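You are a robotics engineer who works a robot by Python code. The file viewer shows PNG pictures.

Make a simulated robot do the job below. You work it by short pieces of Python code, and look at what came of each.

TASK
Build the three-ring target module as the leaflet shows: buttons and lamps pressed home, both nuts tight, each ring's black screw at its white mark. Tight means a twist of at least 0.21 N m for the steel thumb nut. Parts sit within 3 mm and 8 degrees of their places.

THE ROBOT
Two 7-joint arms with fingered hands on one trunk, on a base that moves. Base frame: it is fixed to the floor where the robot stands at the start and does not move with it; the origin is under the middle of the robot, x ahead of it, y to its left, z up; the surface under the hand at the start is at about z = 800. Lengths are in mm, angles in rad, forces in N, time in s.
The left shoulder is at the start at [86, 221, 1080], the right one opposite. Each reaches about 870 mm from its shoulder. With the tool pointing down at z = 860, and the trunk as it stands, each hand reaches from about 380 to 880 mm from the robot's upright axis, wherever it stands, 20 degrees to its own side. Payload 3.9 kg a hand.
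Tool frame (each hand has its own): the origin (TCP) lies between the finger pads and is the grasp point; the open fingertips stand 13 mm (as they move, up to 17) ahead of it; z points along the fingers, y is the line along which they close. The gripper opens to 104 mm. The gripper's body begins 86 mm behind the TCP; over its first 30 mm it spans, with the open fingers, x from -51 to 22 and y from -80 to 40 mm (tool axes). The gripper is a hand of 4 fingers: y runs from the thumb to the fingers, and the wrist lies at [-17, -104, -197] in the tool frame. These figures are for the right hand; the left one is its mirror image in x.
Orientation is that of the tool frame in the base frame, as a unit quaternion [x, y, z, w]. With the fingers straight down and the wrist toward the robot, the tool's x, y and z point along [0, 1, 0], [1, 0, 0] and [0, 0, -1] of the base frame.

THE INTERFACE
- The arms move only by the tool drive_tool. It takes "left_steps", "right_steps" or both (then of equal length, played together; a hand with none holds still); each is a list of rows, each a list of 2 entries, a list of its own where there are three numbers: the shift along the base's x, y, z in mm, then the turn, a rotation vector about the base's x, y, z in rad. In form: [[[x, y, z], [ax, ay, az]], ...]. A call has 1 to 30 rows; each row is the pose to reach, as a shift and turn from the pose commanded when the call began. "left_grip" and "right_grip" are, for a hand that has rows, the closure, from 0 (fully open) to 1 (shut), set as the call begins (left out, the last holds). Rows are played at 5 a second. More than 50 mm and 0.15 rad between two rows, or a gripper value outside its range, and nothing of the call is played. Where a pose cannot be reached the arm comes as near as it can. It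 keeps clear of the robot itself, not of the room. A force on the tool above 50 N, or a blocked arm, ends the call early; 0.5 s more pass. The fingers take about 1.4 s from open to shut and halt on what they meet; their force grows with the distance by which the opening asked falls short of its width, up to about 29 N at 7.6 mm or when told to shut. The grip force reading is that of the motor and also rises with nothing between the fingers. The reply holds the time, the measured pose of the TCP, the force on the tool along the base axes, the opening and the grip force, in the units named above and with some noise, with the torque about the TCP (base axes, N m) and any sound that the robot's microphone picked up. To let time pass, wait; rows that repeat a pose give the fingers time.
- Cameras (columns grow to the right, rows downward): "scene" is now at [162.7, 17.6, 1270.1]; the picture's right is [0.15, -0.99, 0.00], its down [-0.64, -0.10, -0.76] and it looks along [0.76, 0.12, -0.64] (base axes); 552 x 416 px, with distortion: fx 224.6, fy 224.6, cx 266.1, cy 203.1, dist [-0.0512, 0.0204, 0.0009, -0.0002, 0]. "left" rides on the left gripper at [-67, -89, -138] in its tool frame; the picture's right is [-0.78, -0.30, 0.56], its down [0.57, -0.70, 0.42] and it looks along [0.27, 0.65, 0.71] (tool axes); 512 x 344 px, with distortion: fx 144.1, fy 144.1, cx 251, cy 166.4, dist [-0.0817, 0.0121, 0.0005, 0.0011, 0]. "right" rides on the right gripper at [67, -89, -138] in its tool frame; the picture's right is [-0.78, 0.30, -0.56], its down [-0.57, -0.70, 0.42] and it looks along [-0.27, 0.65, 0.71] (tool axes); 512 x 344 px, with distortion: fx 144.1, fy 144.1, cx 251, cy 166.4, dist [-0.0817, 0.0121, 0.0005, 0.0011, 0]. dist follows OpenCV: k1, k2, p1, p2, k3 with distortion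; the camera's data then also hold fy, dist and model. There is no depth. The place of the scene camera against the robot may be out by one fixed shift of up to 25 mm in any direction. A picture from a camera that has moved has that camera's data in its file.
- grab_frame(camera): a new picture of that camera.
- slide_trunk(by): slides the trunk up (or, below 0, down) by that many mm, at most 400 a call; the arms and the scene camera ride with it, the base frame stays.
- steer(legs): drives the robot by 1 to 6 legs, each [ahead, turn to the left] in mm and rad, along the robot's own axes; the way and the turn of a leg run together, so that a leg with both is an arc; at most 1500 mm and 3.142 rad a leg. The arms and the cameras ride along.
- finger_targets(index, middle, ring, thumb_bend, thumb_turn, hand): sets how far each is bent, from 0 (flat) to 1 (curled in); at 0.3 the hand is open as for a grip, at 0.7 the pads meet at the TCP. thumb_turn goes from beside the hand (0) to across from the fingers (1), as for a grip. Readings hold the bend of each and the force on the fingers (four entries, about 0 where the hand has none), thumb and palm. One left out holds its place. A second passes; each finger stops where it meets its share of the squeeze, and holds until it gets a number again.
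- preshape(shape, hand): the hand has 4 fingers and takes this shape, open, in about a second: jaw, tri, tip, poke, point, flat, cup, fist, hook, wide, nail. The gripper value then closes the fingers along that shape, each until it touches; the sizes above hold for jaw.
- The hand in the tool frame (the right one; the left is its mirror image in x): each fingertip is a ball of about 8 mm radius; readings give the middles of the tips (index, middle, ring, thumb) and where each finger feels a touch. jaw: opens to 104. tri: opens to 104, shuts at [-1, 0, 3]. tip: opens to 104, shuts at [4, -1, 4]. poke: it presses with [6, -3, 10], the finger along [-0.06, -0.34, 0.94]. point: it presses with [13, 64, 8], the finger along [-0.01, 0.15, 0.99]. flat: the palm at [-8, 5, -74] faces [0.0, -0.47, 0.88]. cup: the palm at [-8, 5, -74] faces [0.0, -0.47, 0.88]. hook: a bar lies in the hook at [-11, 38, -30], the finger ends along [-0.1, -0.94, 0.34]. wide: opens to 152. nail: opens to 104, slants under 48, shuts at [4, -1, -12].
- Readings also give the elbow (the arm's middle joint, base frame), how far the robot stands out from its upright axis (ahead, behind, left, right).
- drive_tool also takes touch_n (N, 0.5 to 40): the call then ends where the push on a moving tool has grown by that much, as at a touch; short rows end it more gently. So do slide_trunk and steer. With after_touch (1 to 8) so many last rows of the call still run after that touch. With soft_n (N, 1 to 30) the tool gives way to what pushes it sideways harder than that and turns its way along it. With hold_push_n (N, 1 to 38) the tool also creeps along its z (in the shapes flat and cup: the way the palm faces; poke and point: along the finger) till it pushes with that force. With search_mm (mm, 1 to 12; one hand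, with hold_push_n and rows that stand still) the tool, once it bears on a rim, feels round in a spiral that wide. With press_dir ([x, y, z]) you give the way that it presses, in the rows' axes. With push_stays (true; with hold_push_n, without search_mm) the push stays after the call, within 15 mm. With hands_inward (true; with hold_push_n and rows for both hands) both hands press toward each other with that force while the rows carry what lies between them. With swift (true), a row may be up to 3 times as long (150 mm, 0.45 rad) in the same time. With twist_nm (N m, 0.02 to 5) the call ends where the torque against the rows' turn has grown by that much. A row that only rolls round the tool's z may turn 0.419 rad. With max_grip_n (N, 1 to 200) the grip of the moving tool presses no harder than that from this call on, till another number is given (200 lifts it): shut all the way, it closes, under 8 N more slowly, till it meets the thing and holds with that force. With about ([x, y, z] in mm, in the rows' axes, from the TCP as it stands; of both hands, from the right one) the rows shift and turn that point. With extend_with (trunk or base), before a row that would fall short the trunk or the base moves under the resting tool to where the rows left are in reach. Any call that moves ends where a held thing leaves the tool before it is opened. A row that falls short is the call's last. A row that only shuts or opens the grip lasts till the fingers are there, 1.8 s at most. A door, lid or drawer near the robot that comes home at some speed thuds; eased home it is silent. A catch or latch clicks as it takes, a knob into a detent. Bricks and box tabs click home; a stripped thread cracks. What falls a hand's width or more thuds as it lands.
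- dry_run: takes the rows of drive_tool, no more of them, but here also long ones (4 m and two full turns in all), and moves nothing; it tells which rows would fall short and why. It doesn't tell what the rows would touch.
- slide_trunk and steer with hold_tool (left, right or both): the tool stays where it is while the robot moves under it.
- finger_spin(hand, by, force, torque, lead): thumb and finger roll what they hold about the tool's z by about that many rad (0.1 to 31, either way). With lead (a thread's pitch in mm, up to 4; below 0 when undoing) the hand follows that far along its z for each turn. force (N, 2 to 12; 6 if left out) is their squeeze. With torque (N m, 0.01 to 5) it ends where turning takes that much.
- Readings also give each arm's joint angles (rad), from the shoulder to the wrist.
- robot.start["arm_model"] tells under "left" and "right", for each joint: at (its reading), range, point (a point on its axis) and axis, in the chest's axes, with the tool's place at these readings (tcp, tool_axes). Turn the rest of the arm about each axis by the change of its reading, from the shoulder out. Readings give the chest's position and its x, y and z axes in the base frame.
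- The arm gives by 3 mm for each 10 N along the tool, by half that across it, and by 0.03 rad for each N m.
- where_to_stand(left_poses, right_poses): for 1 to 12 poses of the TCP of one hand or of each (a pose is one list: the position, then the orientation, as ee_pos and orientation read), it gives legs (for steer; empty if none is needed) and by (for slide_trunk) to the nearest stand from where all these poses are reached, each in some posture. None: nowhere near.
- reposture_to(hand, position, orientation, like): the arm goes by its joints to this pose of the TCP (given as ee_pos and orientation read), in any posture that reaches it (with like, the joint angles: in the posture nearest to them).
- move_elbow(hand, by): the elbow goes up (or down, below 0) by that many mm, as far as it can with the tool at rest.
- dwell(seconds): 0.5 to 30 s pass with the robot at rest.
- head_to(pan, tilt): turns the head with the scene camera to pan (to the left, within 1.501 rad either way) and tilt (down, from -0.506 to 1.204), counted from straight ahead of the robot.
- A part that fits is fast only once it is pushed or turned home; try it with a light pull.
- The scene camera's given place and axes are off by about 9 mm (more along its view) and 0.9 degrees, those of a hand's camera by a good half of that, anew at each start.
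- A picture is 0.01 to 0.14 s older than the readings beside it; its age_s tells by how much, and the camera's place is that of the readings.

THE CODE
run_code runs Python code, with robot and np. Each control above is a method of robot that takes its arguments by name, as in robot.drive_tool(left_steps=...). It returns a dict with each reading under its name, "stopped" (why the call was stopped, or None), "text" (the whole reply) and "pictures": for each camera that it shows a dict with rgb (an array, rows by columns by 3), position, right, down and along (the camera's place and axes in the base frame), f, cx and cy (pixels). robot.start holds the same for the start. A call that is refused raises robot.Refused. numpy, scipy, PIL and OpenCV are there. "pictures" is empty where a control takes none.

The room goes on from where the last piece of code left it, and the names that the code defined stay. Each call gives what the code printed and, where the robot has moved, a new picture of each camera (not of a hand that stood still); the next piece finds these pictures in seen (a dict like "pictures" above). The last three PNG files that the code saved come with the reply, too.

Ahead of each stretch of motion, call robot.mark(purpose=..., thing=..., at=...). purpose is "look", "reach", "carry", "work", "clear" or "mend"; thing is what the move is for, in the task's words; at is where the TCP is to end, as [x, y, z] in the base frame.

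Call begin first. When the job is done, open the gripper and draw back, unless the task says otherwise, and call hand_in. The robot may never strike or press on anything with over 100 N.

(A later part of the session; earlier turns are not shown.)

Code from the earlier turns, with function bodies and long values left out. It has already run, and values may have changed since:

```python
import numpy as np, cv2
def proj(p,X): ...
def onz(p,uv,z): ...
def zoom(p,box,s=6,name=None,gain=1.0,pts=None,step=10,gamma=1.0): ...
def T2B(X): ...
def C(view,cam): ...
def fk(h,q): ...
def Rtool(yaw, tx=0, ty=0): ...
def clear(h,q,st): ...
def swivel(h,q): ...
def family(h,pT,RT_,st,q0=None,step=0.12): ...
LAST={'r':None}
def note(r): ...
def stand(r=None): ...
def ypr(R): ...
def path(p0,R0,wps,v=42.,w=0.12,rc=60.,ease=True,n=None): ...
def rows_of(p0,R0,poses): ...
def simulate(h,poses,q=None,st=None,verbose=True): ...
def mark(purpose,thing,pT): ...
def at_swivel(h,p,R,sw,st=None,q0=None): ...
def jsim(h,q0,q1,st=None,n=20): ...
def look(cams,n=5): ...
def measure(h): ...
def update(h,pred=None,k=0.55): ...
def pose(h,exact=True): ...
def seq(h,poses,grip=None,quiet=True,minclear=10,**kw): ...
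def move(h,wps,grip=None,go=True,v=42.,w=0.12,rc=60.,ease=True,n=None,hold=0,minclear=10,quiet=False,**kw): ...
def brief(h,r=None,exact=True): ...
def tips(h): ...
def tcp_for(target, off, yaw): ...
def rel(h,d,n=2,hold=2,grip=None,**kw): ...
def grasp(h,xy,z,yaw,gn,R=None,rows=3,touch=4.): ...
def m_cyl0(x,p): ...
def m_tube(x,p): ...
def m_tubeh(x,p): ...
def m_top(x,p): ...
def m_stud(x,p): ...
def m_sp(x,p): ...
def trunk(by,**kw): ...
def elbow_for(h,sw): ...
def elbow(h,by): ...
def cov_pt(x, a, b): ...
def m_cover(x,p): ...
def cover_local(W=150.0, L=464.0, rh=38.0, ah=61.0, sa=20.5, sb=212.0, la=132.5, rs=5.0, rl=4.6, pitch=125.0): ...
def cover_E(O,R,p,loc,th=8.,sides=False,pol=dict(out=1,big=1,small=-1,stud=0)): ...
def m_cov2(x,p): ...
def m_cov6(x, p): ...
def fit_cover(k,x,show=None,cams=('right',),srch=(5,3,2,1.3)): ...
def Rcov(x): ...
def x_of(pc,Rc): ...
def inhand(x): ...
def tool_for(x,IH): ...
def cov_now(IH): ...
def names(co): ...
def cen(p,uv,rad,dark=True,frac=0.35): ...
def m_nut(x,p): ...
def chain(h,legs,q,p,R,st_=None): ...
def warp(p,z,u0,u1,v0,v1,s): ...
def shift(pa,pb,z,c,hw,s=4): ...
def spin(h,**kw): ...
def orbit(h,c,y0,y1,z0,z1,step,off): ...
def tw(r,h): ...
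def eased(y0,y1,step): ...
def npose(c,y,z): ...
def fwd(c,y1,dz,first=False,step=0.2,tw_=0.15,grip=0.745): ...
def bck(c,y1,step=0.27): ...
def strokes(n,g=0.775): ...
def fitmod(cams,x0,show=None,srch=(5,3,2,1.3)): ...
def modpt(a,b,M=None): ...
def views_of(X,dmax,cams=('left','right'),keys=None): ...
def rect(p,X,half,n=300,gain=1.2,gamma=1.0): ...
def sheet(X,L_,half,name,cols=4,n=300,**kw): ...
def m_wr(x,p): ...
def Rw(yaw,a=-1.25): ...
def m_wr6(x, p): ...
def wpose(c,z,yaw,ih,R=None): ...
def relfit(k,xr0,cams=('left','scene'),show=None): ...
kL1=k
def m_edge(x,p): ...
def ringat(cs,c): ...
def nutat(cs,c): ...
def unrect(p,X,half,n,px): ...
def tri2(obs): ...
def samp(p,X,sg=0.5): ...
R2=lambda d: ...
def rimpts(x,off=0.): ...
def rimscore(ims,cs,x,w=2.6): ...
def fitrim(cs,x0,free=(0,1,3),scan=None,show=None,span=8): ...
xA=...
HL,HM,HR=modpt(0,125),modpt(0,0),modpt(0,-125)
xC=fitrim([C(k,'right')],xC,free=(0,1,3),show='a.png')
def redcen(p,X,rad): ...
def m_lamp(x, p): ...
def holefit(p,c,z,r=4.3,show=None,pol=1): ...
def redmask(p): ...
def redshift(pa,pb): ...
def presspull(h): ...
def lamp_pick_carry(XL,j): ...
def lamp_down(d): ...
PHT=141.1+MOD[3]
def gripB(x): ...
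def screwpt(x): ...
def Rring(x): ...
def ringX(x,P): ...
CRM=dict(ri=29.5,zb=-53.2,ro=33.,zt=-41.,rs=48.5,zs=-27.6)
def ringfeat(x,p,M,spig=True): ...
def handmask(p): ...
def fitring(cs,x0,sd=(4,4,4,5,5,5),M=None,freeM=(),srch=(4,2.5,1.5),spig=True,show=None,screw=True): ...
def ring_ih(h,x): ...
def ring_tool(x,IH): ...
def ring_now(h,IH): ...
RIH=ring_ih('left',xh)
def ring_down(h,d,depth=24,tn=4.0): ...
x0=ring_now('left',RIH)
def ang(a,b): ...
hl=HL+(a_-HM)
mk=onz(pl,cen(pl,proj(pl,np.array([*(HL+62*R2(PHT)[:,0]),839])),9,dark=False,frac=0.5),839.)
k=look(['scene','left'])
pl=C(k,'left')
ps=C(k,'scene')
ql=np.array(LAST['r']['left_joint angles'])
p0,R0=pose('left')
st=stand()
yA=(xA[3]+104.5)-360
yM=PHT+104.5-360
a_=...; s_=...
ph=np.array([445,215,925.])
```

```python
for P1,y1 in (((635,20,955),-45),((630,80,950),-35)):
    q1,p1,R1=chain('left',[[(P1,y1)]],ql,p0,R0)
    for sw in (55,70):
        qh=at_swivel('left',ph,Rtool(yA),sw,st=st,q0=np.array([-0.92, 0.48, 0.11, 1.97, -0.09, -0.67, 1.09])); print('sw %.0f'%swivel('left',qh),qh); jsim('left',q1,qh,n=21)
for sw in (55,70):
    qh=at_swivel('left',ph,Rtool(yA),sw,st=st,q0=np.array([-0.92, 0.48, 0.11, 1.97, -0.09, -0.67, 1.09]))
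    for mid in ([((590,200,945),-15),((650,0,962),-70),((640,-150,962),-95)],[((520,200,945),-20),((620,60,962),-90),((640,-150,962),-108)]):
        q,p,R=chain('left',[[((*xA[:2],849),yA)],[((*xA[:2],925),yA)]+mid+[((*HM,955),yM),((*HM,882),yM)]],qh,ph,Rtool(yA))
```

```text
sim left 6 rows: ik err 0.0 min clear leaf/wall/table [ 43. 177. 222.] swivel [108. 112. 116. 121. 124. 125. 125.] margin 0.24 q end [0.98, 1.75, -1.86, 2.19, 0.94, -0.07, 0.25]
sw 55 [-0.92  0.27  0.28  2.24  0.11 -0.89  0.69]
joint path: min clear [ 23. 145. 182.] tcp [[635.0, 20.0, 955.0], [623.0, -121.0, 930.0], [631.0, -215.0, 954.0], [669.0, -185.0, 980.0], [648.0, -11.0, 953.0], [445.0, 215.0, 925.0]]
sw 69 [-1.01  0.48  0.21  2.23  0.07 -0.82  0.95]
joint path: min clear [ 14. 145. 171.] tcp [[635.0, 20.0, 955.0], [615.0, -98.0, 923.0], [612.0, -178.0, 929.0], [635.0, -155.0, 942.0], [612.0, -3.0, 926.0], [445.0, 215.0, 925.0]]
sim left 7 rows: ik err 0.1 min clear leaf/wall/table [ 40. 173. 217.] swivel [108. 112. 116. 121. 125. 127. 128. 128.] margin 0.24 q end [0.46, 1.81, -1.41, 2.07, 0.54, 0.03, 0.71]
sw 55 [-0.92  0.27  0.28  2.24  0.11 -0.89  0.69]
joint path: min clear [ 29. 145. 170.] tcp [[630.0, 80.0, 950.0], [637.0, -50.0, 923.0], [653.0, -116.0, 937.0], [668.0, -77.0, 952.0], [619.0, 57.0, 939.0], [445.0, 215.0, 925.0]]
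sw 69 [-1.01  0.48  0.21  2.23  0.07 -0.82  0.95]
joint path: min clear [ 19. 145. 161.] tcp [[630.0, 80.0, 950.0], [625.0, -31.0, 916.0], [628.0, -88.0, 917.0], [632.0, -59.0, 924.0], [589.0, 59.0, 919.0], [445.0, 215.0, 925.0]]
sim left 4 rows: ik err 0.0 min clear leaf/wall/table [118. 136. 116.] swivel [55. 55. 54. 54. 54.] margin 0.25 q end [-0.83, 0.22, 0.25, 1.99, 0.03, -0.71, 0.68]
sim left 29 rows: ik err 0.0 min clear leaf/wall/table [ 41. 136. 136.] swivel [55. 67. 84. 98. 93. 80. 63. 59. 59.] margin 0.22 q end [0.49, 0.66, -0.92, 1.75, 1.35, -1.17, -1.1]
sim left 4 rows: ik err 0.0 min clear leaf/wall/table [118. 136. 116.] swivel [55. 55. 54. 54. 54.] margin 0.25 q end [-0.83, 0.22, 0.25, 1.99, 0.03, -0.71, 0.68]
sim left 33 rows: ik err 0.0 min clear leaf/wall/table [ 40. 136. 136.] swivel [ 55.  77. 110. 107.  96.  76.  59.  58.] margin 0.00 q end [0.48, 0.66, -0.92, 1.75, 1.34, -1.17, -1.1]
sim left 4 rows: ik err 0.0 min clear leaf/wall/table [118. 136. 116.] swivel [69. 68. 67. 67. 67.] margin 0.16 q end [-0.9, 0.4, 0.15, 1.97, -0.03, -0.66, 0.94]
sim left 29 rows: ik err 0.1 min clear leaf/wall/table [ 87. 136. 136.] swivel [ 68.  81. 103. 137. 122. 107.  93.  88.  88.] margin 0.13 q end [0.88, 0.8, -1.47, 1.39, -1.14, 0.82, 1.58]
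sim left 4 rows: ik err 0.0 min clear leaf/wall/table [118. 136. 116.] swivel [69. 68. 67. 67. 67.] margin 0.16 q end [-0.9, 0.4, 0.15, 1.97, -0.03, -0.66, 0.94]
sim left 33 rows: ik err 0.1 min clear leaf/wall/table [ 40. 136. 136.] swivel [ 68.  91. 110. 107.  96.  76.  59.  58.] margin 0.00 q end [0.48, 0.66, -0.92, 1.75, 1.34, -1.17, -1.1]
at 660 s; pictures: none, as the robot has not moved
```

```python
for nm,va in (('G2',239),('G3',192)):
    ya=(xA[3]+va-180+180)%360-180; ym=ya-(xA[3]-PHT); print(nm,ya,ym)
    d=ym-ya
    q,p,R=chain('left',[[((640,20,955),-50),((560,190,945),(ya-50)/2),((*xA[:2],915),ya),((*xA[:2],840),ya)]],ql,p0,R0)
    for mid in ([((540,190,945),ya+0.3*d),((640,20,962),ya+0.62*d),((640,-150,962),ya+0.88*d)],[((500,200,945),ya+0.4*d),((600,60,962),ya+0.75*d),((630,-150,962),ya+0.95*d)]):
        chain('left',[[((*xA[:2],915),ya)]+mid+[((*HM,955),ym),((*HM,873),ym)]],q,p,R)
```

```text
G2 0.5917256586836857 -156.95000000000002
sim left 16 rows: ik err 27.0 min clear leaf/wall/table [ 45. 147. 107.] swivel [ 108.  120.  131.  138.  144.  144.  147. -176. -172.] margin 0.00 q end [1.01, 1.65, -2.56, 1.93, 1.99, 0.72, -0.26]
sim left 29 rows: ik err 0.1 min clear leaf/wall/table [111. 119. 127.] swivel [-179.  154.  146.  135.  126.  121.  117.  115.  115.] margin 0.00 q end [1.29, 0.5, -2.05, 1.11, -0.65, 1.09, 0.8]
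sim left 31 rows: ik err 0.0 min clear leaf/wall/table [ 99.  95. 127.] swivel [-179.  157.  149.  136.  125.  115.  111.  111.] margin 0.00 q end [1.25, 0.51, -1.98, 1.1, -0.73, 1.12, 0.83]
G3 -46.408274341316314 -203.95000000000002
sim left 15 rows: ik err 109.3 min clear leaf/wall/table [ 45. 100. 183.] swivel [108. 120. 132. 138. 145. 147. 152. 156. 156.] margin 0.00 q end [1.47, 2.02, -2.57, 1.86, 2.86, -0.42, -1.99]
sim left 29 rows: ik err 86.3 min clear leaf/wall/table [100.  85. 140.] swivel [154. 151. 147. 137. 131. 125. 120. 118. 118.] margin 0.00 q end [1.36, 0.3, -1.88, 1.3, 2.03, -1.39, -2.44]
sim left 31 rows: ik err 86.3 min clear leaf/wall/table [ 76.  74. 140.] swivel [154. 154. 141. 122. 104.  87.  83.  83.] margin 0.00 q end [1.03, 0.35, -1.45, 1.32, 1.59, -1.69, -2.36]
at 660 s; pictures: none, as the robot has not moved
```

```python
F=family('left',p0,R0,st,q0=ql,step=0.06); z0=fk('left',ql)[2][3][2]
for q_ in F[::5]:
    if 20<swivel('left',q_)<150: print('sw %.0f'%swivel('left',q_),np.round(q_,2),'dz %.0f'%(fk('left',q_)[2][3][2]-z0),np.round(clear('left',q_,st)))
for sw in (35,45,55,65):
    q1=min(F,key=lambda q_:abs(swivel('left',q_)-sw)); print('start',round(swivel('left',q1)),'dz %.0f'%(fk('left',q1)[2][3][2]-z0))
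    q,p,R=chain('left',[[((635,20,955),-42),((560,190,940),5),((*xA[:2],915),yA),((*xA[:2],849),yA)],[((*xA[:2],925),yA),((570,200,945),-5),((645,20,962),-60),((642,-150,962),-95),((*HM,955),yM),((*HM,882),yM)]],q1,p0,R0)
```

```text
sw 38 [-0.14  0.61 -0.34  2.24  0.74 -1.29 -0.37] dz -239 [ 37. 230. 176.]
sw 50 [-0.08  0.81 -0.43  2.25  0.81 -1.15 -0.24] dz -206 [ 48. 230. 209.]
sw 62 [-0.01  0.99 -0.55  2.26  0.86 -1.01 -0.12] dz -167 [ 48. 224. 232.]
sw 73 [ 0.1   1.15 -0.69  2.27  0.88 -0.87 -0.01] dz -128 [ 48. 203. 232.]
sw 82 [ 0.24  1.27 -0.86  2.28  0.88 -0.75  0.1 ] dz -93 [ 48. 192. 232.]
sw 90 [ 0.4   1.36 -1.05  2.29  0.85 -0.65  0.2 ] dz -63 [ 48. 188. 232.]
sw 96 [ 0.57  1.41 -1.25  2.29  0.81 -0.57  0.3 ] dz -39 [ 48. 188. 232.]
sw 101 [ 0.75  1.44 -1.46  2.28  0.76 -0.49  0.4 ] dz -18 [ 48. 191. 232.]
sw 106 [ 0.92  1.45 -1.66  2.28  0.68 -0.43  0.5 ] dz 0 [ 48. 195. 232.]
sw 110 [ 1.08  1.45 -1.85  2.26  0.59 -0.36  0.63] dz 16 [ 48. 201. 232.]
sw 114 [ 1.22  1.43 -2.02  2.24  0.47 -0.31  0.78] dz 31 [ 48. 207. 232.]
sw 117 [ 1.34  1.41 -2.16  2.21  0.33 -0.25  0.95] dz 43 [ 48. 214. 232.]
sw 121 [ 1.43  1.38 -2.27  2.18  0.16 -0.2   1.14] dz 53 [ 48. 221. 232.]
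sw 123 [ 1.49  1.35 -2.35  2.14 -0.02 -0.16  1.35] dz 61 [ 48. 227. 232.]
sw 125 [ 1.54  1.33 -2.4   2.11 -0.21 -0.12  1.56] dz 67 [ 48. 230. 232.]
sw 127 [ 1.57  1.31 -2.43  2.07 -0.4  -0.09  1.78] dz 71 [ 48. 230. 232.]
sw 128 [ 1.59  1.29 -2.43  2.03 -0.6  -0.06  2.  ] dz 74 [ 48. 230. 232.]
start 38 dz -239
sim left 20 rows: ik err 0.0 min clear leaf/wall/table [ 42. 136. 116.] swivel [39. 48. 50. 49. 45. 40. 36. 35.] margin 0.27 q end [-0.69, -0.05, 0.43, 2.01, 0.11, -0.79, 0.3]
sim left 29 rows: ik err 0.0 min clear leaf/wall/table [  4. 136. 136.] swivel [36. 44. 54. 58. 58. 54. 47. 44. 44.] margin 0.28 q end [0.35, 0.51, -0.74, 1.74, 1.2, -1.34, -1.15]
start 45 dz -220
sim left 20 rows: ik err 0.0 min clear leaf/wall/table [ 42. 136. 116.] swivel [47. 57. 59. 58. 53. 47. 42. 42.] margin 0.26 q end [-0.75, 0.04, 0.36, 2.01, 0.09, -0.76, 0.42]
sim left 29 rows: ik err 0.0 min clear leaf/wall/table [ 17. 136. 136.] swivel [42. 52. 63. 68. 68. 63. 53. 49. 49.] margin 0.28 q end [0.4, 0.57, -0.8, 1.74, 1.25, -1.28, -1.13]
start 55 dz -191
sim left 20 rows: ik err 0.0 min clear leaf/wall/table [ 42. 136. 116.] swivel [58. 70. 72. 70. 64. 56. 50. 50.] margin 0.26 q end [-0.8, 0.15, 0.29, 2.0, 0.06, -0.73, 0.58]
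sim left 29 rows: ik err 0.0 min clear leaf/wall/table [ 33. 136. 136.] swivel [50. 61. 75. 83. 82. 73. 60. 56. 56.] margin 0.26 q end [0.46, 0.63, -0.88, 1.75, 1.32, -1.2, -1.11]
start 65 dz -159
sim left 20 rows: ik err 0.0 min clear leaf/wall/table [ 42. 136. 116.] swivel [67. 84. 88. 83. 74. 65. 58. 57.] margin 0.22 q end [-0.85, 0.26, 0.22, 1.99, 0.02, -0.7, 0.74]
sim left 29 rows: ik err 0.0 min clear leaf/wall/table [ 46. 136. 136.] swivel [ 59.  70.  88. 103.  98.  82.  66.  61.  61.] margin 0.20 q end [0.51, 0.68, -0.95, 1.75, 1.37, -1.14, -1.09]
at 660 s; pictures: none, as the robot has not moved
```

```python
mark('reach','cream ring',[*xA[:2],849])
r=elbow('left',-160)
r=note(robot.preshape(shape='tri',hand='left')); update('left',pose('left'))
r=move('left',[((635,20,955),Rtool(-42)),((560,190,940),Rtool(5)),((*xA[:2],912),Rtool(yA)),((*xA[:2],880),Rtool(yA))],rc=45,grip=0.04,max_grip_n=200)
k=look(['scene','left']); pl=C(k,'left'); ps=C(k,'scene'); print(tips('left'),stand())
xA2=fitring([pl],[*xA[:2],853.7,xA[3],0.01,0.01],sd=(4,4,0.05,5,0.05,0.05),show='a.png')
```

```text
L t 661.9 [ 633.26 -131.84  959.28] ypr [-56.07   3.87   0.1 ] F [0.11 0.82 0.7 ] M [-0.0, -0.01, -0.02] gap 98.1 gf 0.1 [0.0, 0.0, 0.0, 0.1, 0.1, 0.0] sw 65 q6 -0.97 mg 0.25
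[ 0.02  1.03 -0.59  2.26  0.86 -0.97 -0.09]
sim left 19 rows: ik err 0.0 min clear leaf/wall/table [ 43. 136. 147.] swivel [68. 86. 89. 84. 74. 65. 60. 60.] margin 0.22 q end [-0.9, 0.3, 0.23, 2.08, 0.06, -0.75, 0.75]
L t 667.5 [438.89 223.39 881.09] ypr [46.02  0.1  -0.  ] F [ 0.61  0.19 -0.3 ] M [-0.04, 0.01, 0.0] gap 97.8 gf 0.0 [0.1, 0.0, 0.1, 0.0, 0.0, 0.0] sw 58 q6 -0.76 mg 0.26
[[-12.5, 58.1, 3.0], [10.2, 58.1, 3.9], [30.7, -7.1, -54.4], [0.2, -58.6, 2.8]] (np.float64(210.36285191407012), np.float64(-291.57364513031524), np.float64(-0.023481776934763887), np.float64(1358.9))
ring [437.9 224.3 853.7 301.2   0.3   0.2] +- [0.1 0.1 0.1 0.2 0.2 0.2] n [(0, 0, 63), (0, 1, 25), (0, 2, 25), (0, 's', 1)] mad 0.28
at 667 s; pictures: scene, left, a.png
```

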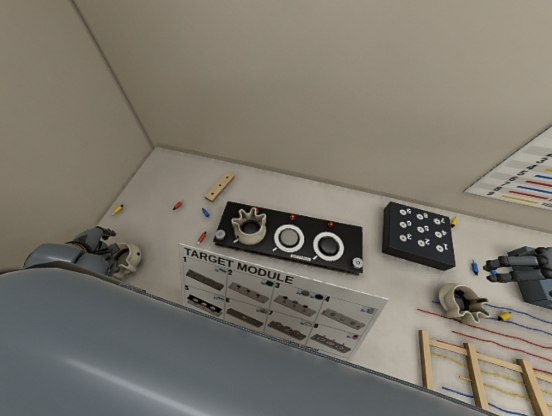

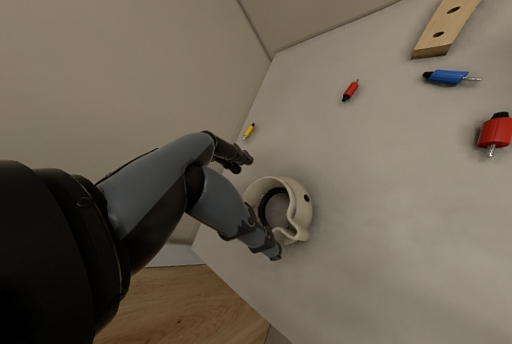

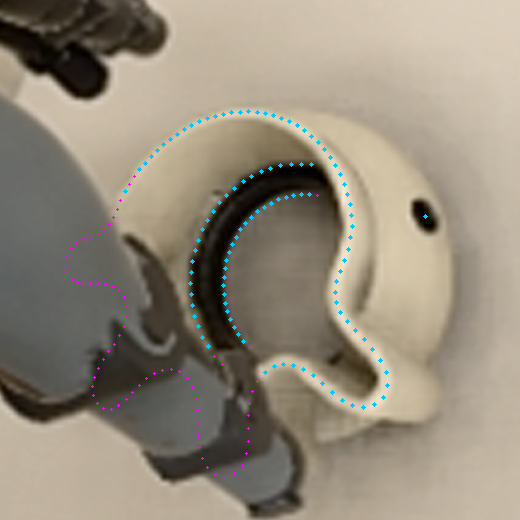

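```python
yA=xA2[3]+104.7-360; xy=tcp_for(xA2,(0.5,0.0),yA)
r=move('left',[((*xy,870),Rtool(yA)),((*xy,849),Rtool(yA))],v=6,rc=5,quiet=True,touch_n=3.)
assert not r['stopped']
p0,R0=pose('left')
r=seq('left',[(p0,R0)]*3,grip=1.0,max_grip_n=14)
for i in range(3):
    if r['left_finger forces'][4]>10: break
    r=note(robot.dwell(seconds=0.5)); update('left',pose('left')); brief('left')
print(tips('left'))
mark('carry','cream ring',[*HM,882])
r=seq('left',[(p0+[0,0,z],R0) for z in (2,6,11,15)]); 
k=look(['left']); pl=C(k,'left')
xh=fitring([pl],xA2+[0,0,15,0,0,0],show='a.png')
```

```text
L t 669.5 [437.71 224.13 848.5 ] ypr [45.97  0.08  0.01] F [0.11 0.82 0.7 ] M [0.01, -0.0, 0.01] gap 97.8 gf 0.0 [0.0, 0.0, 0.1, 0.0, 0.1, 0.0] sw 57 q6 -0.69 mg 0.31
L t 670.8 [437.72 224.31 848.26] ypr [45.99  0.14  0.01] F [ 0.37 -0.69  0.6 ] M [0.06, -0.04, 0.02] gap 86.1 gf 14.5 [1.7, 2.1, 0.1, 0.0, 4.1, 0.0] sw 57 q6 -0.69 mg 0.31
   > left_touch: [[-8.6, 38.3, -6.9], [9.1, 38.4, 4.0], -, [-0.6, -43.6, -7.4]]
L t 671.3 [437.68 224.32 848.18] ypr [46.    0.14  0.03] F [0.8  0.11 0.6 ] M [0.06, 0.03, 0.0] gap 86.6 gf 14.2 [3.5, 8.1, 0.0, 0.0, 12.2, 0.0] sw 57 q6 -0.69 mg 0.31
   > left_touch: [[-10.4, 40.8, -7.1], [8.0, 40.6, 3.7], -, [-0.3, -41.9, -5.1]]
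[[-10.9, 48.9, 5.9], [11.0, 45.0, 4.2], [29.7, -7.5, -59.6], [-0.7, -47.9, 3.6]]
L t 672.6 [437.16 223.51 863.62] ypr [45.99  0.14  0.01] F [ 0.52 -0.32 -1.  ] M [-0.01, -0.02, 0.02] gap 86.6 gf 13.9 [3.3, 8.3, 0.1, 0.0, 12.1, 0.0] sw 58 q6 -0.72 mg 0.28
   > left_touch: [[-10.1, 40.8, -6.4], [8.5, 40.7, 4.0], -, [0.5, -42.0, -4.5]]
ring [438.7 224.4 869.8 301.6   1.4   0.3] +- [0.2 0.3 0.6 0.2 0.2 0.2] n [(0, 0, 43), (0, 1, 17), (0, 2, 23), (0, 's', 1)] mad 0.12
at 673 s; pictures: scene, left, a.png
```

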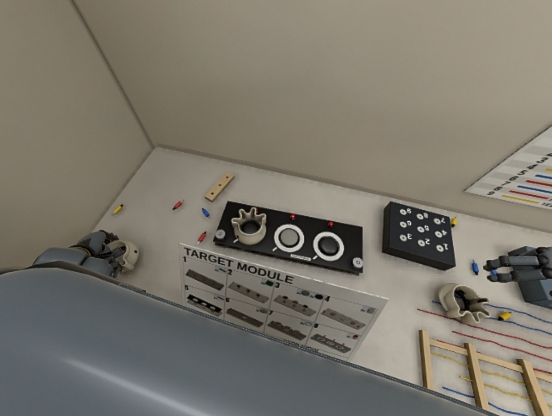

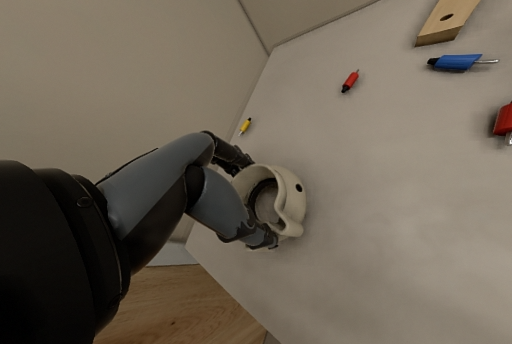

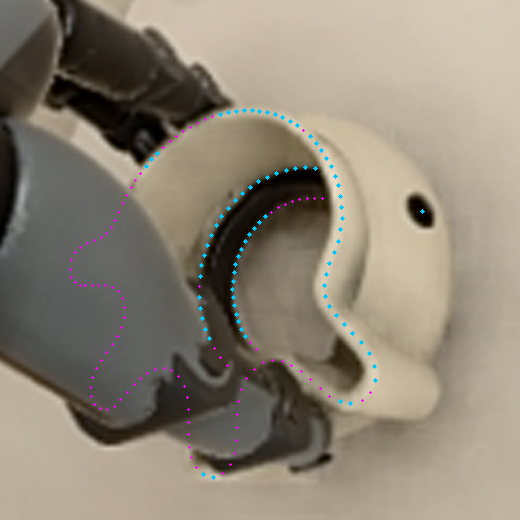

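```python
RIH=ring_ih('left',xh); print(RIH[0])
pT,Rt=ring_tool([*HM,907,PHT-0.7,0,0],RIH); print(pT,ypr(Rt))
p0,R0=pose('left')
mark('carry','cream ring',pT-[0,0,20])
r=move('left',[(p0+[8,0,55],R0),((570,200,945),Rtool(-5)),((648,20,960),Rtool(-60)),((644,-150,960),Rtool(-95)),(pT+[0,0,52],Rt),(pT,Rt)],v=40,w=0.13,rc=40)
k=look(['scene','left']); pl=C(k,'left'); ps=C(k,'scene'); x0=ring_now('left',RIH); print(x0)
xh=fitring([pl],x0,sd=(2,2,0.5,0.5,0.5,0.5),spig=False,screw=False,show='a.png')
xs_=fitring([ps],x0,sd=(2,2,0.5,0.5,0.5,0.5),spig=False,screw=False,show='b.png')
print(ringat([pl],HR)-HR,ringat([ps],HR)-HR)
```

```text
[-0.49  1.72 -6.17]
[ 639.24 -258.39  900.88] [-112.22    1.39    0.81]
sim left 26 rows: ik err 0.0 min clear leaf/wall/table [ 56. 136. 150.] swivel [ 59.  72.  93. 103.  89.  71.  61.  61.] margin 0.22 q end [0.52, 0.7, -0.94, 1.81, 1.35, -1.17, -1.06]
L t 678.2 [ 639.81 -258.4   900.37] ypr [-112.15    1.42    0.82] F [ 0.5  -0.09 -1.2 ] M [-0.03, 0.0, 0.03] gap 85.4 gf 14.1 [4.0, 7.2, 0.0, 0.0, 11.0, 0.0] sw 60 q6 -1.18 mg 0.71
   > left_touch: [[-10.2, 39.3, -6.1], [9.5, 40.2, 3.2], -, [-1.2, -42.0, -2.4]]
[ 638.57 -259.91  906.49  143.41    0.02    0.02]
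ring [ 638.7 -259.8  906.5  143.5    0.    -0.2] +- [0.1 0.5 0.6 0.3 0.6 0.6] n [(0, 0, 27)] mad 0.09
ring [ 636.7 -261.3  906.5  141.2    0.1   -0.1] +- [0.5 0.8 0.7 1.  0.6 0.7] n [(0, 0, 26)] mad 0.21
fit u=644.2(0.4), v=-386.4(0.6), z=842.4(0.0), su=-0.0(0.0), sv=0.0(0.0) | n,mad [(20, 0.27)]
fit u=644.2(0.2), v=-384.2(0.2), z=842.4(0.0), su=0.0(0.0), sv=-0.0(0.0) | n,mad [(84, 0.16)]
[-0.21 -1.66] [-0.25  0.58]
at 678 s; pictures: scene, left, a.png, b.png
```

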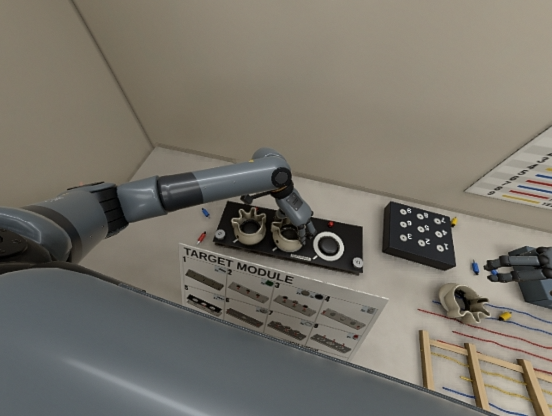

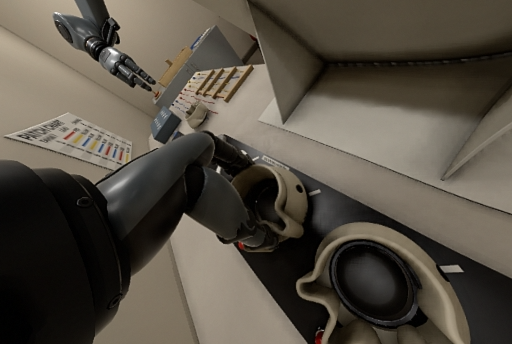

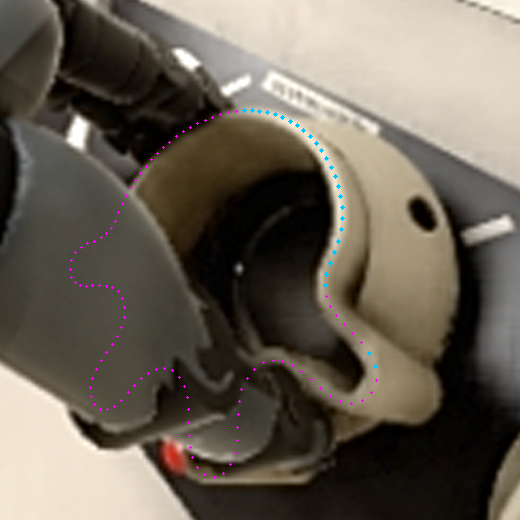

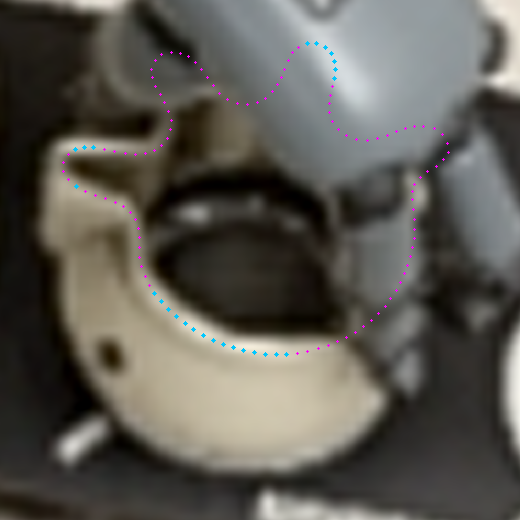

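```python
xh=fitring([pl],x0,sd=(2,2,1.5,2,1.5,1.5),spig=False,screw=True)
sb=ringX(xh,[[0,0,-53.2]])[0]; print('spigot bottom',sb)
def markoff(p,H,rad):
    P=H+62.1*R2(PHT)[:,0]; W=warp(p,839.,P[0]-14,P[0]+14,P[1]-14,P[1]+14,4).mean(2); m=W>(W.max()*0.55+np.median(W)*0.45)
    from scipy.ndimage import label
    lb,n=label(m); best=min(range(1,n+1),key=lambda i:np.hypot(*(np.argwhere(lb==i).mean(0)-56))); ij=np.argwhere(lb==best); c=ij.mean(0)
    return np.array([14-c[0]/4,14-c[1]/4]),len(ij)/16
for nm,p_ in (('left',pl),('scene',ps),('left earlier',C(kL1,'left')),('scene earlier',C(kL1,'scene'))):
    print(nm,[markoff(p_,H,5) for H in (HL,HM)])
```

```text
ring [ 638.9 -253.6  912.7  142.    -3.     5.7] +- [0.2 1.1 1.8 1.  0.9 0.8] n [(0, 0, 25), (0, 's', 1)] mad 0.21
spigot bottom [ 636.15 -248.4   859.83]
left [(array([ 0.97, -0.51]), 43.125), (array([ 0.49, -1.06]), 33.8125)]
scene [(array([ 2.99, -1.92]), 76.0), (array([ 1.67, -0.68]), 49.4375)]
left earlier [(array([ 11.8 , -11.02]), 29.875), (array([ 3.03, -1.87]), 60.1875)]
scene earlier [(array([ 2.56, -1.81]), 68.875), (array([ 2.28, -1.22]), 59.1875)]
at 678 s; pictures: none, as the robot has not moved
```

```python
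r=ring_down('left',(0.2,0.3),depth=25); print(ring_now('left',RIH))
```

```text
L t 681.0 [ 639.93 -257.77  889.69] ypr [-112.11    1.44    0.91] F [ 0.35 -1.    0.7 ] M [-0.04, -0.04, -0.01] gap 85.1 gf 14.1 [4.0, 8.1, 0.0, 0.0, 10.3, 0.1] sw 60 q6 -1.17 mg 0.73
   > left_touch: [[-9.7, 40.4, -6.1], [9.3, 40.3, 4.1], -, [-0.1, -41.3, -0.9]]
   > stopped in row 11 (left hand): the force on the tool changed by as much as was asked; the commanded pose now lies on the row's line, as far along as the tool got
[ 638.68 -259.28  895.81  143.45    0.12    0.  ]
at 681 s; pictures: scene, left
```

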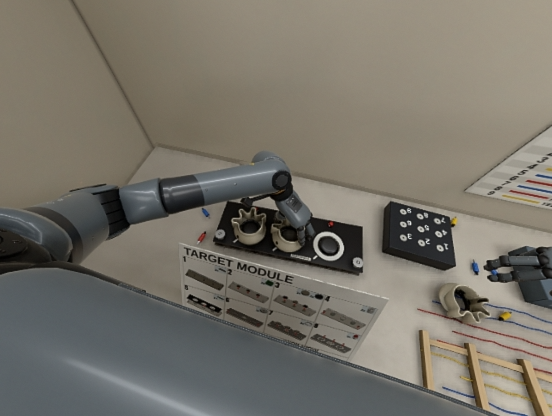

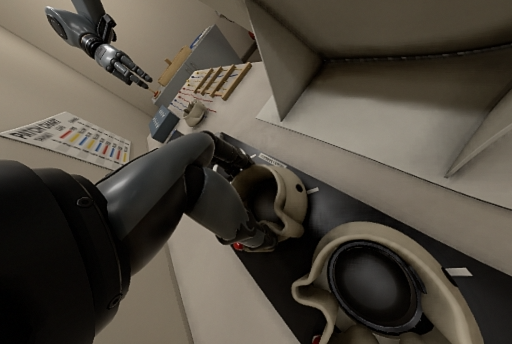

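```python
def wiggle(h,ds,n=6):
    r=note(robot.drive_tool(**{h+'_steps':[[T2B(np.array([*d,0.])).tolist(),[0,0,0]] for d in ds]},hold_push_n=n)); update(h); brief(h); print(ring_now(h,RIH)); return r
mark('work','cream ring',pose('left')[0]-[1,1,9])
r=wiggle('left',[(-0.6,-0.5),(-1.2,-1.0),(-1.7,-1.3),(-1.7,-1.3),(-1.2,-0.8),(-1.2,-0.8),(-1.2,-0.8)])
```

```text
L t 682.9 [ 639.59 -258.62  888.29] ypr [-112.05    1.55    0.96] F [ 1.28 -1.91  4.8 ] M [0.04, -0.01, -0.05] gap 84.7 gf 14.2 [4.0, 7.7, 0.1, 0.0, 10.3, 0.1] sw 60 q6 -1.16 mg 0.73
   > left_touch: [[-9.9, 40.5, -7.1], [9.2, 39.8, 4.0], -, [0.1, -42.1, -0.8]]
[ 638.33 -260.15  894.41  143.51    0.2     0.08]
at 683 s; pictures: scene
```

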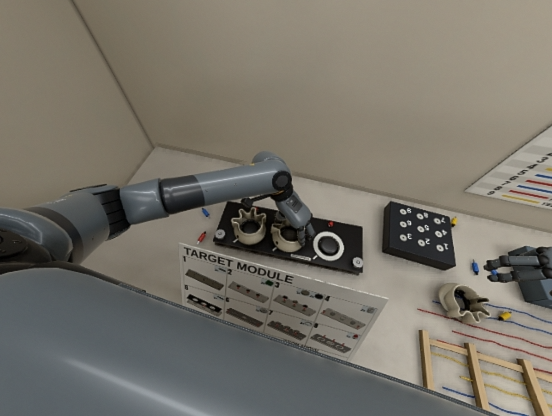

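```python
r=wiggle('left',[(0.3,-0.7),(0.6,-1.4),(0.8,-2.0),(0.8,-2.0),(0.8,-1.6),(0.8,-1.6),(0.8,-1.6)],n=5)
k=look(['scene','left']); pl=C(k,'left'); ps=C(k,'scene')
zoom(pl,(200,130,340,280),s=6,name='c.png',gain=1.7,gamma=0.7,step=20)
```

```text
L t 684.8 [ 639.28 -259.35  881.64] ypr [-112.06    1.2     0.93] F [0.26 0.11 1.  ] M [-0.09, 0.06, -0.01] gap 85.4 gf 13.9 [4.4, 7.4, 0.0, 0.1, 11.3, 0.0] sw 59 q6 -1.15 mg 0.76
   > left_touch: [[-10.1, 40.1, -7.4], [8.6, 39.0, 4.2], -, [-0.8, -41.8, -1.6]]
[ 638.04 -260.85  887.77  143.5     0.04   -0.22]
at 685 s; pictures: scene, left, c.png
```

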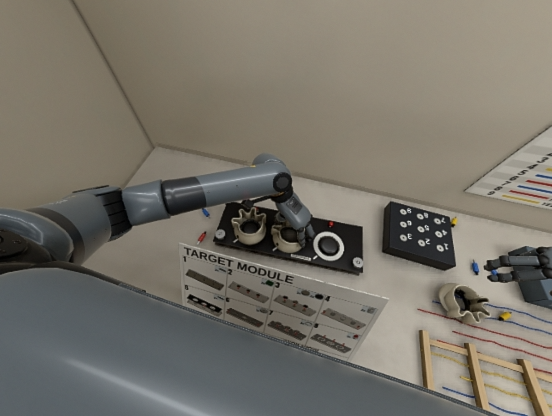

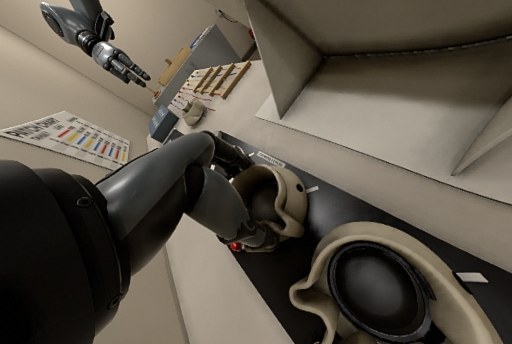

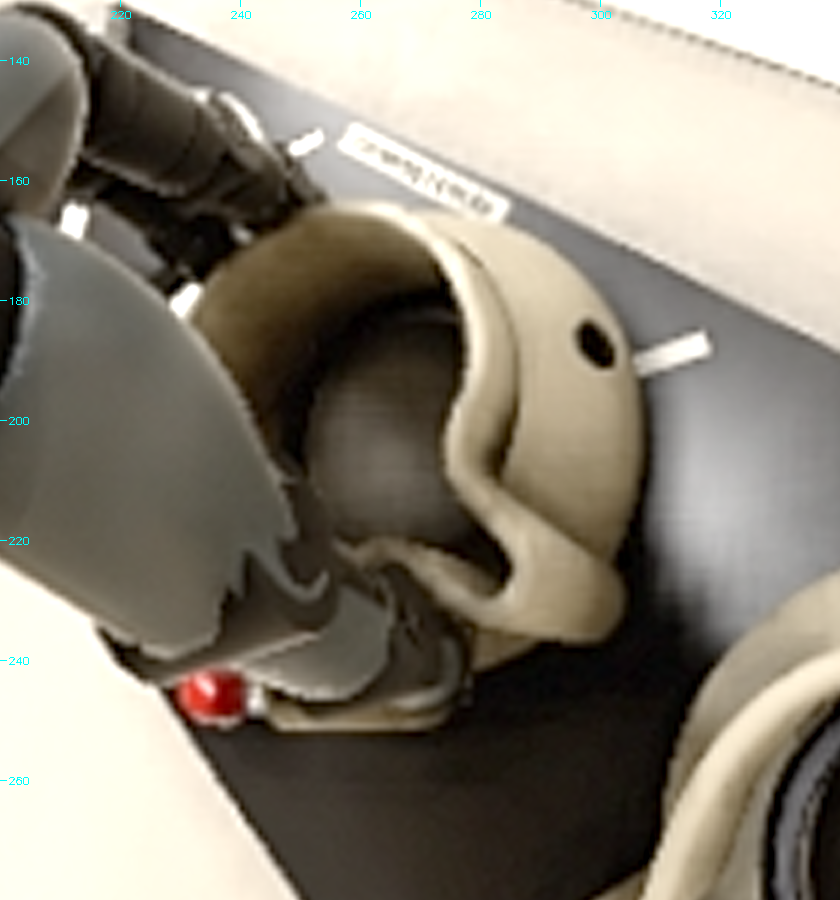

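```python
p0,R0=pose('left')
r=seq('left',[(p0+[0,0,-z],R0) for z in (1,2,3,4,5)],touch_n=3.5)
k=look(['scene','left']); pl=C(k,'left'); ps=C(k,'scene'); x0=ring_now('left',RIH); print(x0)
mo=markoff(pl,HM,5)[0]; hm=HM+mo
s_=onz(pl,cen(pl,(299,187.3),5),856.4); print('screw',s_,ang(s_,hm),np.hypot(*(s_[:2]-hm)),'mark offset',mo)
xh=fitring([pl],x0,sd=(2,2,1,2,0.3,0.3),spig=False,screw=False,show='a.png')
```

```text
L t 686.0 [ 639.37 -259.32  880.88] ypr [-112.01    0.89    1.05] F [0.65 0.82 1.  ] M [-0.04, 0.05, 0.03] gap 83.3 gf 14.0 [1.6, 8.7, 0.0, 0.1, 10.4, 0.0] sw 59 q6 -1.15 mg 0.76
   > left_touch: [[-9.5, 41.1, -7.1], [9.0, 39.9, 3.7], -, [-1.4, -41.7, 0.5]]
   > stopped in row 4 (left hand): the force on the tool changed by as much as was asked; the commanded pose now lies on the row's line, as far along as the tool got
[ 638.13 -260.78  887.01  143.55    0.04   -0.56]
screw [ 598.05 -232.67  856.4 ] 145.72735578326066 49.61130166177257 mark offset [ 1.05 -0.71]
ring [ 637.9 -260.6  889.2  142.2    0.1   -0.5] +- [0.2 1.1 1.4 1.3 0.4 0.4] n [(0, 0, 25)] mad 0.12
at 686 s; pictures: scene, a.png
```

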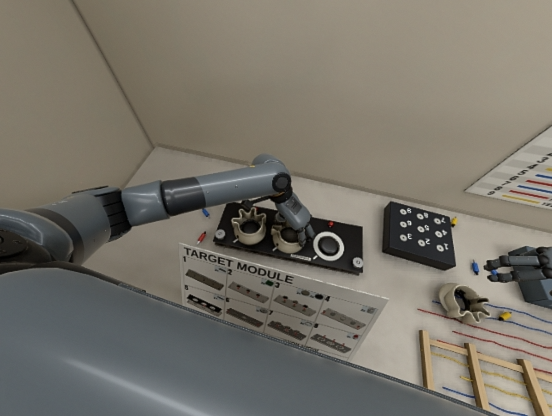

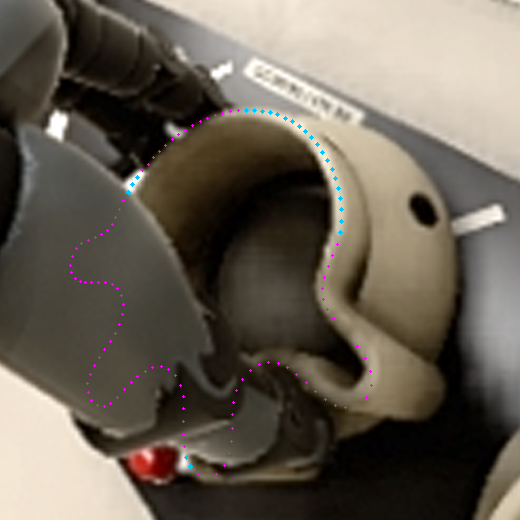

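```python
p0,R0=pose('left')
mark('clear','cream ring',[640,40,975])
P=[(p0+[0,0,z],R0) for z in (0.3,1.0,4,14,30)]
P+=path(P[-1][0],R0,[(p0+[0,10,70],R0),(np.array([640,40,975.]),Rtool(-85))],rc=30)
r=seq('left',P,grip=0.04,max_grip_n=200,quiet=False)
k=look(['scene','left','right']); pl=C(k,'left'); ps=C(k,'scene'); pr=C(k,'right')
for H in (HL,HM): fitring([pl,ps],[*H,886.4,PHT,0.01,0.01],sd=(3,3,2,5,2,2),spig=False,screw=False,show='a.png')
qr=np.array(LAST['r']['right_joint angles']); pr0,Rr0=pose('right'); st=stand(); print(st,qr)
yC=xC[3]+104.7-360; yR=PHT+104.7
q,p,R=chain('right',[[((*xC[:2],930),yC),((*xC[:2],849),yC)],[((*xC[:2],925),yC),((640,-540,935),170),((*HR,935),yR),((*HR,882),yR)]],qr,pr0,Rr0)
```

```text
sim left 15 rows: ik err 0.0 min clear leaf/wall/table [ 43. 177. 150.] swivel [59. 60. 60. 63. 70. 79. 87. 91. 91.] margin 0.47 q end [-0.0, 1.35, -0.3, 1.91, 1.88, -1.1, -1.27]
L t 694.2 [640.23  39.05 974.95] ypr [-84.98   0.25   0.01] F [ 0.22  0.56 -0.4 ] M [0.04, 0.01, 0.02] gap 94.1 gf 0.0 [0.1, 0.0, 0.0, 0.0, 0.1, 0.0] sw 89 q6 -1.11 mg 0.60
ring [ 632.7 -135.3  885.   147.3    0.1    0.3] +- [0.2 0.2 0.3 0.3 0.5 0.4] n [(0, 0, 76), (1, 0, 104)] mad 0.26
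ring [ 637.9 -260.4  886.5  143.4    0.1    0.6] +- [0.2 0.2 0.3 0.3 0.4 0.4] n [(0, 0, 94), (1, 0, 112)] mad 0.13
(np.float64(209.75006186640957), np.float64(-291.7593555432925), np.float64(-0.023481776934763887), np.float64(1357.3)) [ 0.76  1.77 -1.56  1.46 -0.42  1.11  0.91]
sim right 6 rows: ik err 0.0 min clear leaf/wall/table [259. 294. 115.] swivel [127. 128. 130. 130. 130. 130. 130.] margin 0.83 q end [0.57, 1.36, -1.64, 1.06, -0.25, 1.0, 0.66]
sim right 29 rows: ik err 0.0 min clear leaf/wall/table [116. 145. 136.] swivel [130. 124. 117. 111. 108. 108. 109. 110. 110.] margin 0.40 q end [1.32, 0.36, -1.89, 1.19, -1.61, 1.54, -0.08]
at 694 s; pictures: scene, left, a.png
```

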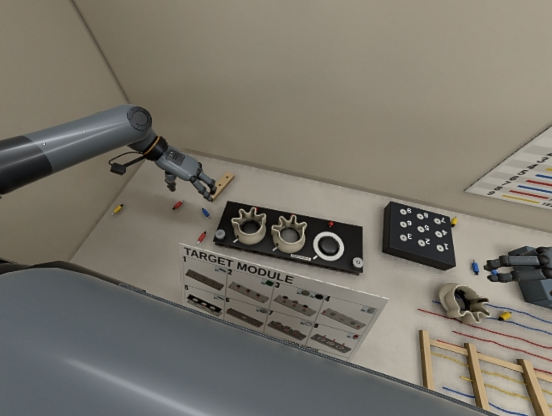

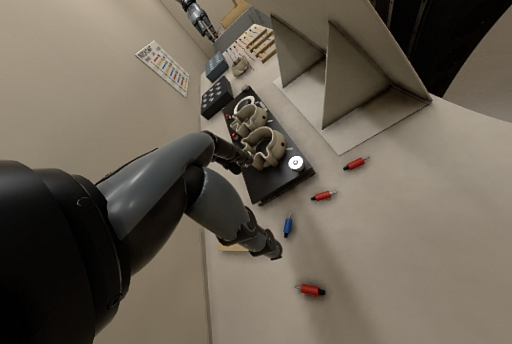

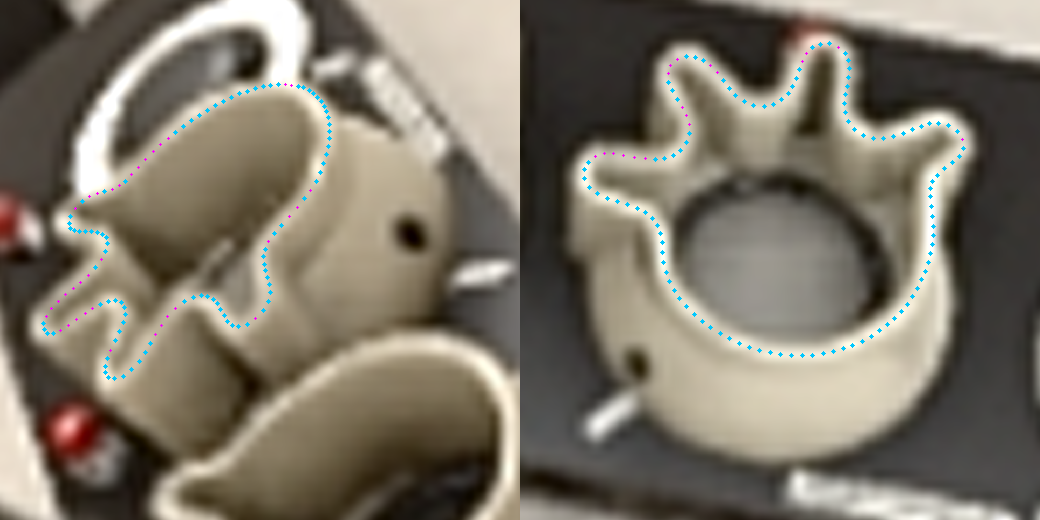

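```python
mark('reach','cream ring',[*xC[:2],849])
r=move('right',[((*xC[:2],925),Rtool(yC)),((*xC[:2],880),Rtool(yC))],rc=35,v=32,grip=0.04,max_grip_n=200)
k=look(['scene','right']); pr=C(k,'right'); print(tips('right'))
xC2=fitring([pr],[*xC[:2],853.9,xC[3],0.01,0.01],sd=(4,4,0.05,5,0.05,0.05),screw=False,show='a.png')
```

```text
sim right 6 rows: ik err 0.0 min clear leaf/wall/table [259. 294. 146.] swivel [126. 128. 129. 130. 130. 130. 130.] margin 0.82 q end [0.6, 1.46, -1.63, 1.17, -0.28, 1.0, 0.71]
R t 695.7 [ 583.67 -777.99  879.67] ypr [82.65  0.04  0.05] F [ 0.46 -0.19 -0.1 ] M [-0.01, -0.02, 0.02] gap 95.4 gf 0.1 [0.1, 0.1, 0.0, 0.1, 0.0, 0.0] sw 130 q6 1.00 mg 0.97
[[12.3, 55.0, 3.6], [-11.1, 58.1, 3.0], [-30.1, -6.3, -54.3], [-0.4, -58.0, 2.4]]
ring [ 584.3 -777.1  853.9  337.9    0.9    0.1] +- [0.1 0.2 0.1 0.3 0.2 0.1] n [(0, 0, 51), (0, 1, 18), (0, 2, 22)] mad 0.25
at 696 s; pictures: scene, right, a.png
```

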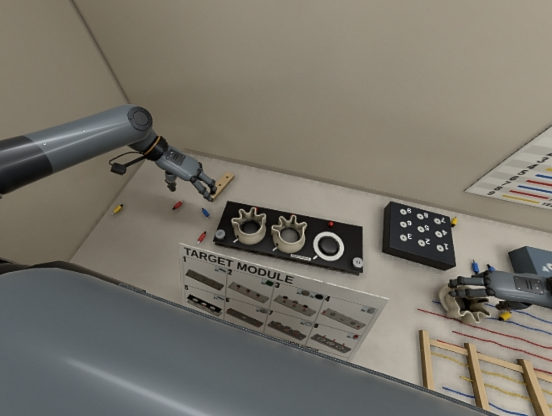

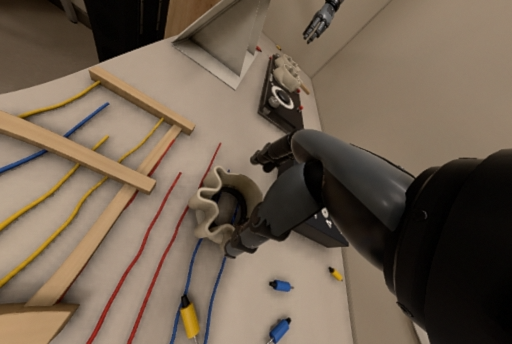

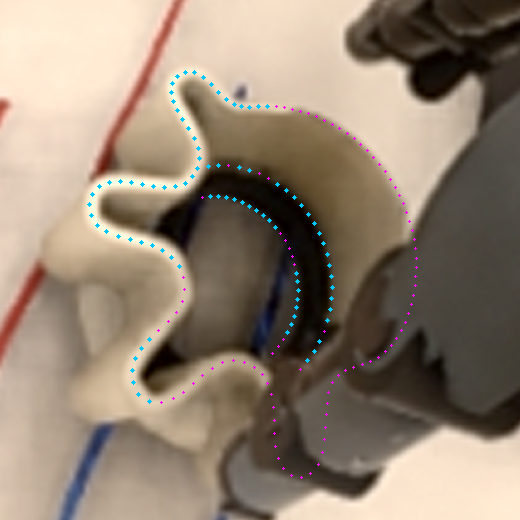

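```python
yC=xC2[3]+104.7-360; xy=tcp_for(xC2,(1.0,0.3),yC)
r=move('right',[((*xy,870),Rtool(yC)),((*xy,848.3),Rtool(yC))],v=6,rc=5,quiet=True,touch_n=3.)
assert not r['stopped']
p0,R0=pose('right')
r=seq('right',[(p0,R0)]*3,grip=1.0,max_grip_n=14)
for i in range(3):
    if r['right_finger forces'][4]>10: break
    r=note(robot.dwell(seconds=0.5)); update('right',pose('right')); brief('right')
print(tips('right'))
mark('carry','cream ring',[*HR,881])
r=seq('right',[(p0+[0,0,z],R0) for z in (2,6,11,15)]); 
k=look(['right']); pr=C(k,'right')
xh=fitring([pr],xC2+[0,0,15,0,0,0],screw=False,show='a.png')
```

```text
R t 697.6 [ 584.14 -777.58  848.47] ypr [82.66  0.05  0.02] F [-0.02  0.22  0.  ] M [0.02, 0.01, 0.01] gap 95.4 gf 0.0 [0.0, 0.1, 0.1, 0.0, 0.0, 0.1] sw 129 q6 1.00 mg 0.97
R t 698.9 [ 584.09 -777.37  848.64] ypr [82.69  0.07  0.03] F [ 0.67  0.06 -0.8 ] M [0.0, 0.0, 0.0] gap 84.7 gf 12.5 [0.0, 1.6, 0.0, 0.0, 1.9, 0.0] sw 129 q6 1.00 mg 0.97
   > right_touch: [-, [-10.1, 36.8, 3.7], -, [-0.1, -46.2, -5.5]]
R t 699.4 [ 584.05 -777.2   848.84] ypr [82.7   0.06  0.03] F [-0.13  1.02  0.5 ] M [0.09, -0.01, 0.0] gap 84.0 gf 14.0 [6.1, 7.0, 0.1, 0.1, 13.2, 0.1] sw 129 q6 1.00 mg 0.97
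   > right_touch: [[9.3, 39.1, -6.1], [-10.4, 37.6, 4.3], -, [-0.8, -43.4, -1.2]]
[[11.2, 47.4, 6.1], [-11.1, 44.2, 3.4], [-29.7, -7.1, -58.5], [-1.4, -49.9, 3.3]]
R t 700.6 [ 584.12 -778.1   863.18] ypr [82.67  0.06  0.05] F [ 0.07 -0.89 -1.  ] M [0.02, -0.03, 0.0] gap 82.8 gf 14.0 [5.7, 7.4, 0.0, 0.0, 13.6, 0.1] sw 129 q6 1.00 mg 0.97
   > right_touch: [[9.1, 39.4, -6.3], [-10.0, 38.2, 4.0], -, [0.1, -44.1, -0.5]]
ring [ 584.6 -778.8  869.4  337.2    1.5    0.1] +- [0.3 0.5 0.8 0.3 0.3 0.2] n [(0, 0, 37), (0, 1, 16), (0, 2, 11)] mad 0.15
at 701 s; pictures: scene, right, a.png
```

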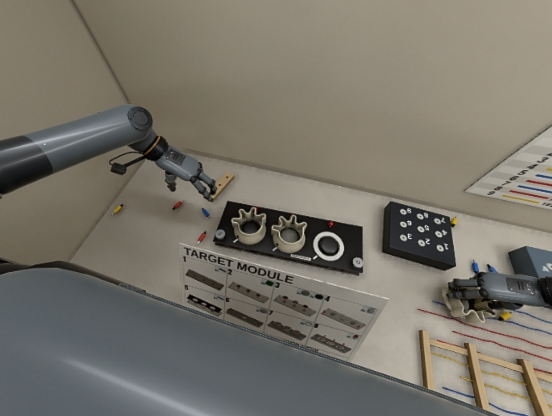

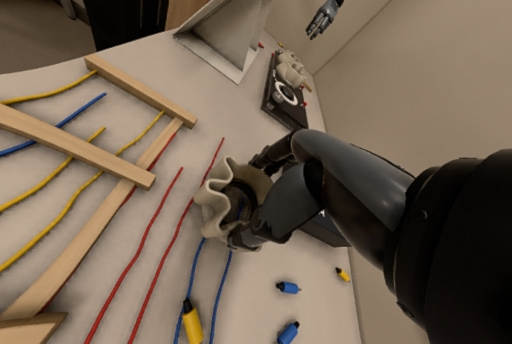

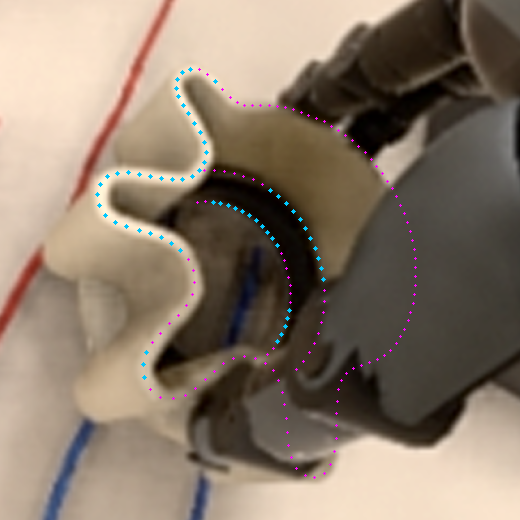

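```python
xh[4]-=0.7
RIH=ring_ih('right',xh); print(RIH[0])
pT,Rt=ring_tool([*HR,907,PHT,0,0],RIH); print(pT,ypr(Rt))
p0,R0=pose('right')
W=[(p0+[0,6,58],Rtool(86)),(np.array([625,-590,940.]),Rtool(160)),(pT+[0,-8,40],Rt),(pT,Rt)]
P=path(p0,R0,W,v=36,w=0.135,rc=35); print(len(P)); o=simulate('right',P)
d=robot.dry_run(right_steps=rows_of(p0,R0,P)); print(d['text'][-400:] if 'text' in d else d)
```

```text
[-0.52 -0.63 -6.18]
[ 644.8  -385.51  900.82] [-110.49    0.24    0.81]
26
sim right 26 rows: ik err 0.0 min clear leaf/wall/table [111. 157. 147.] swivel [129. 122. 114. 109. 107. 107. 108. 108.] margin 0.38 q end [1.33, 0.41, -1.84, 1.26, -1.65, 1.59, -0.06]
every row is in reach
right fingertips at the last pose, as now bent (base frame): [[754.0, -166.0, 895.0], [732.0, -162.0, 897.0], [711.0, -114.0, 965.0], [741.0, -69.0, 899.0]]
at 701 s; pictures: scene
```

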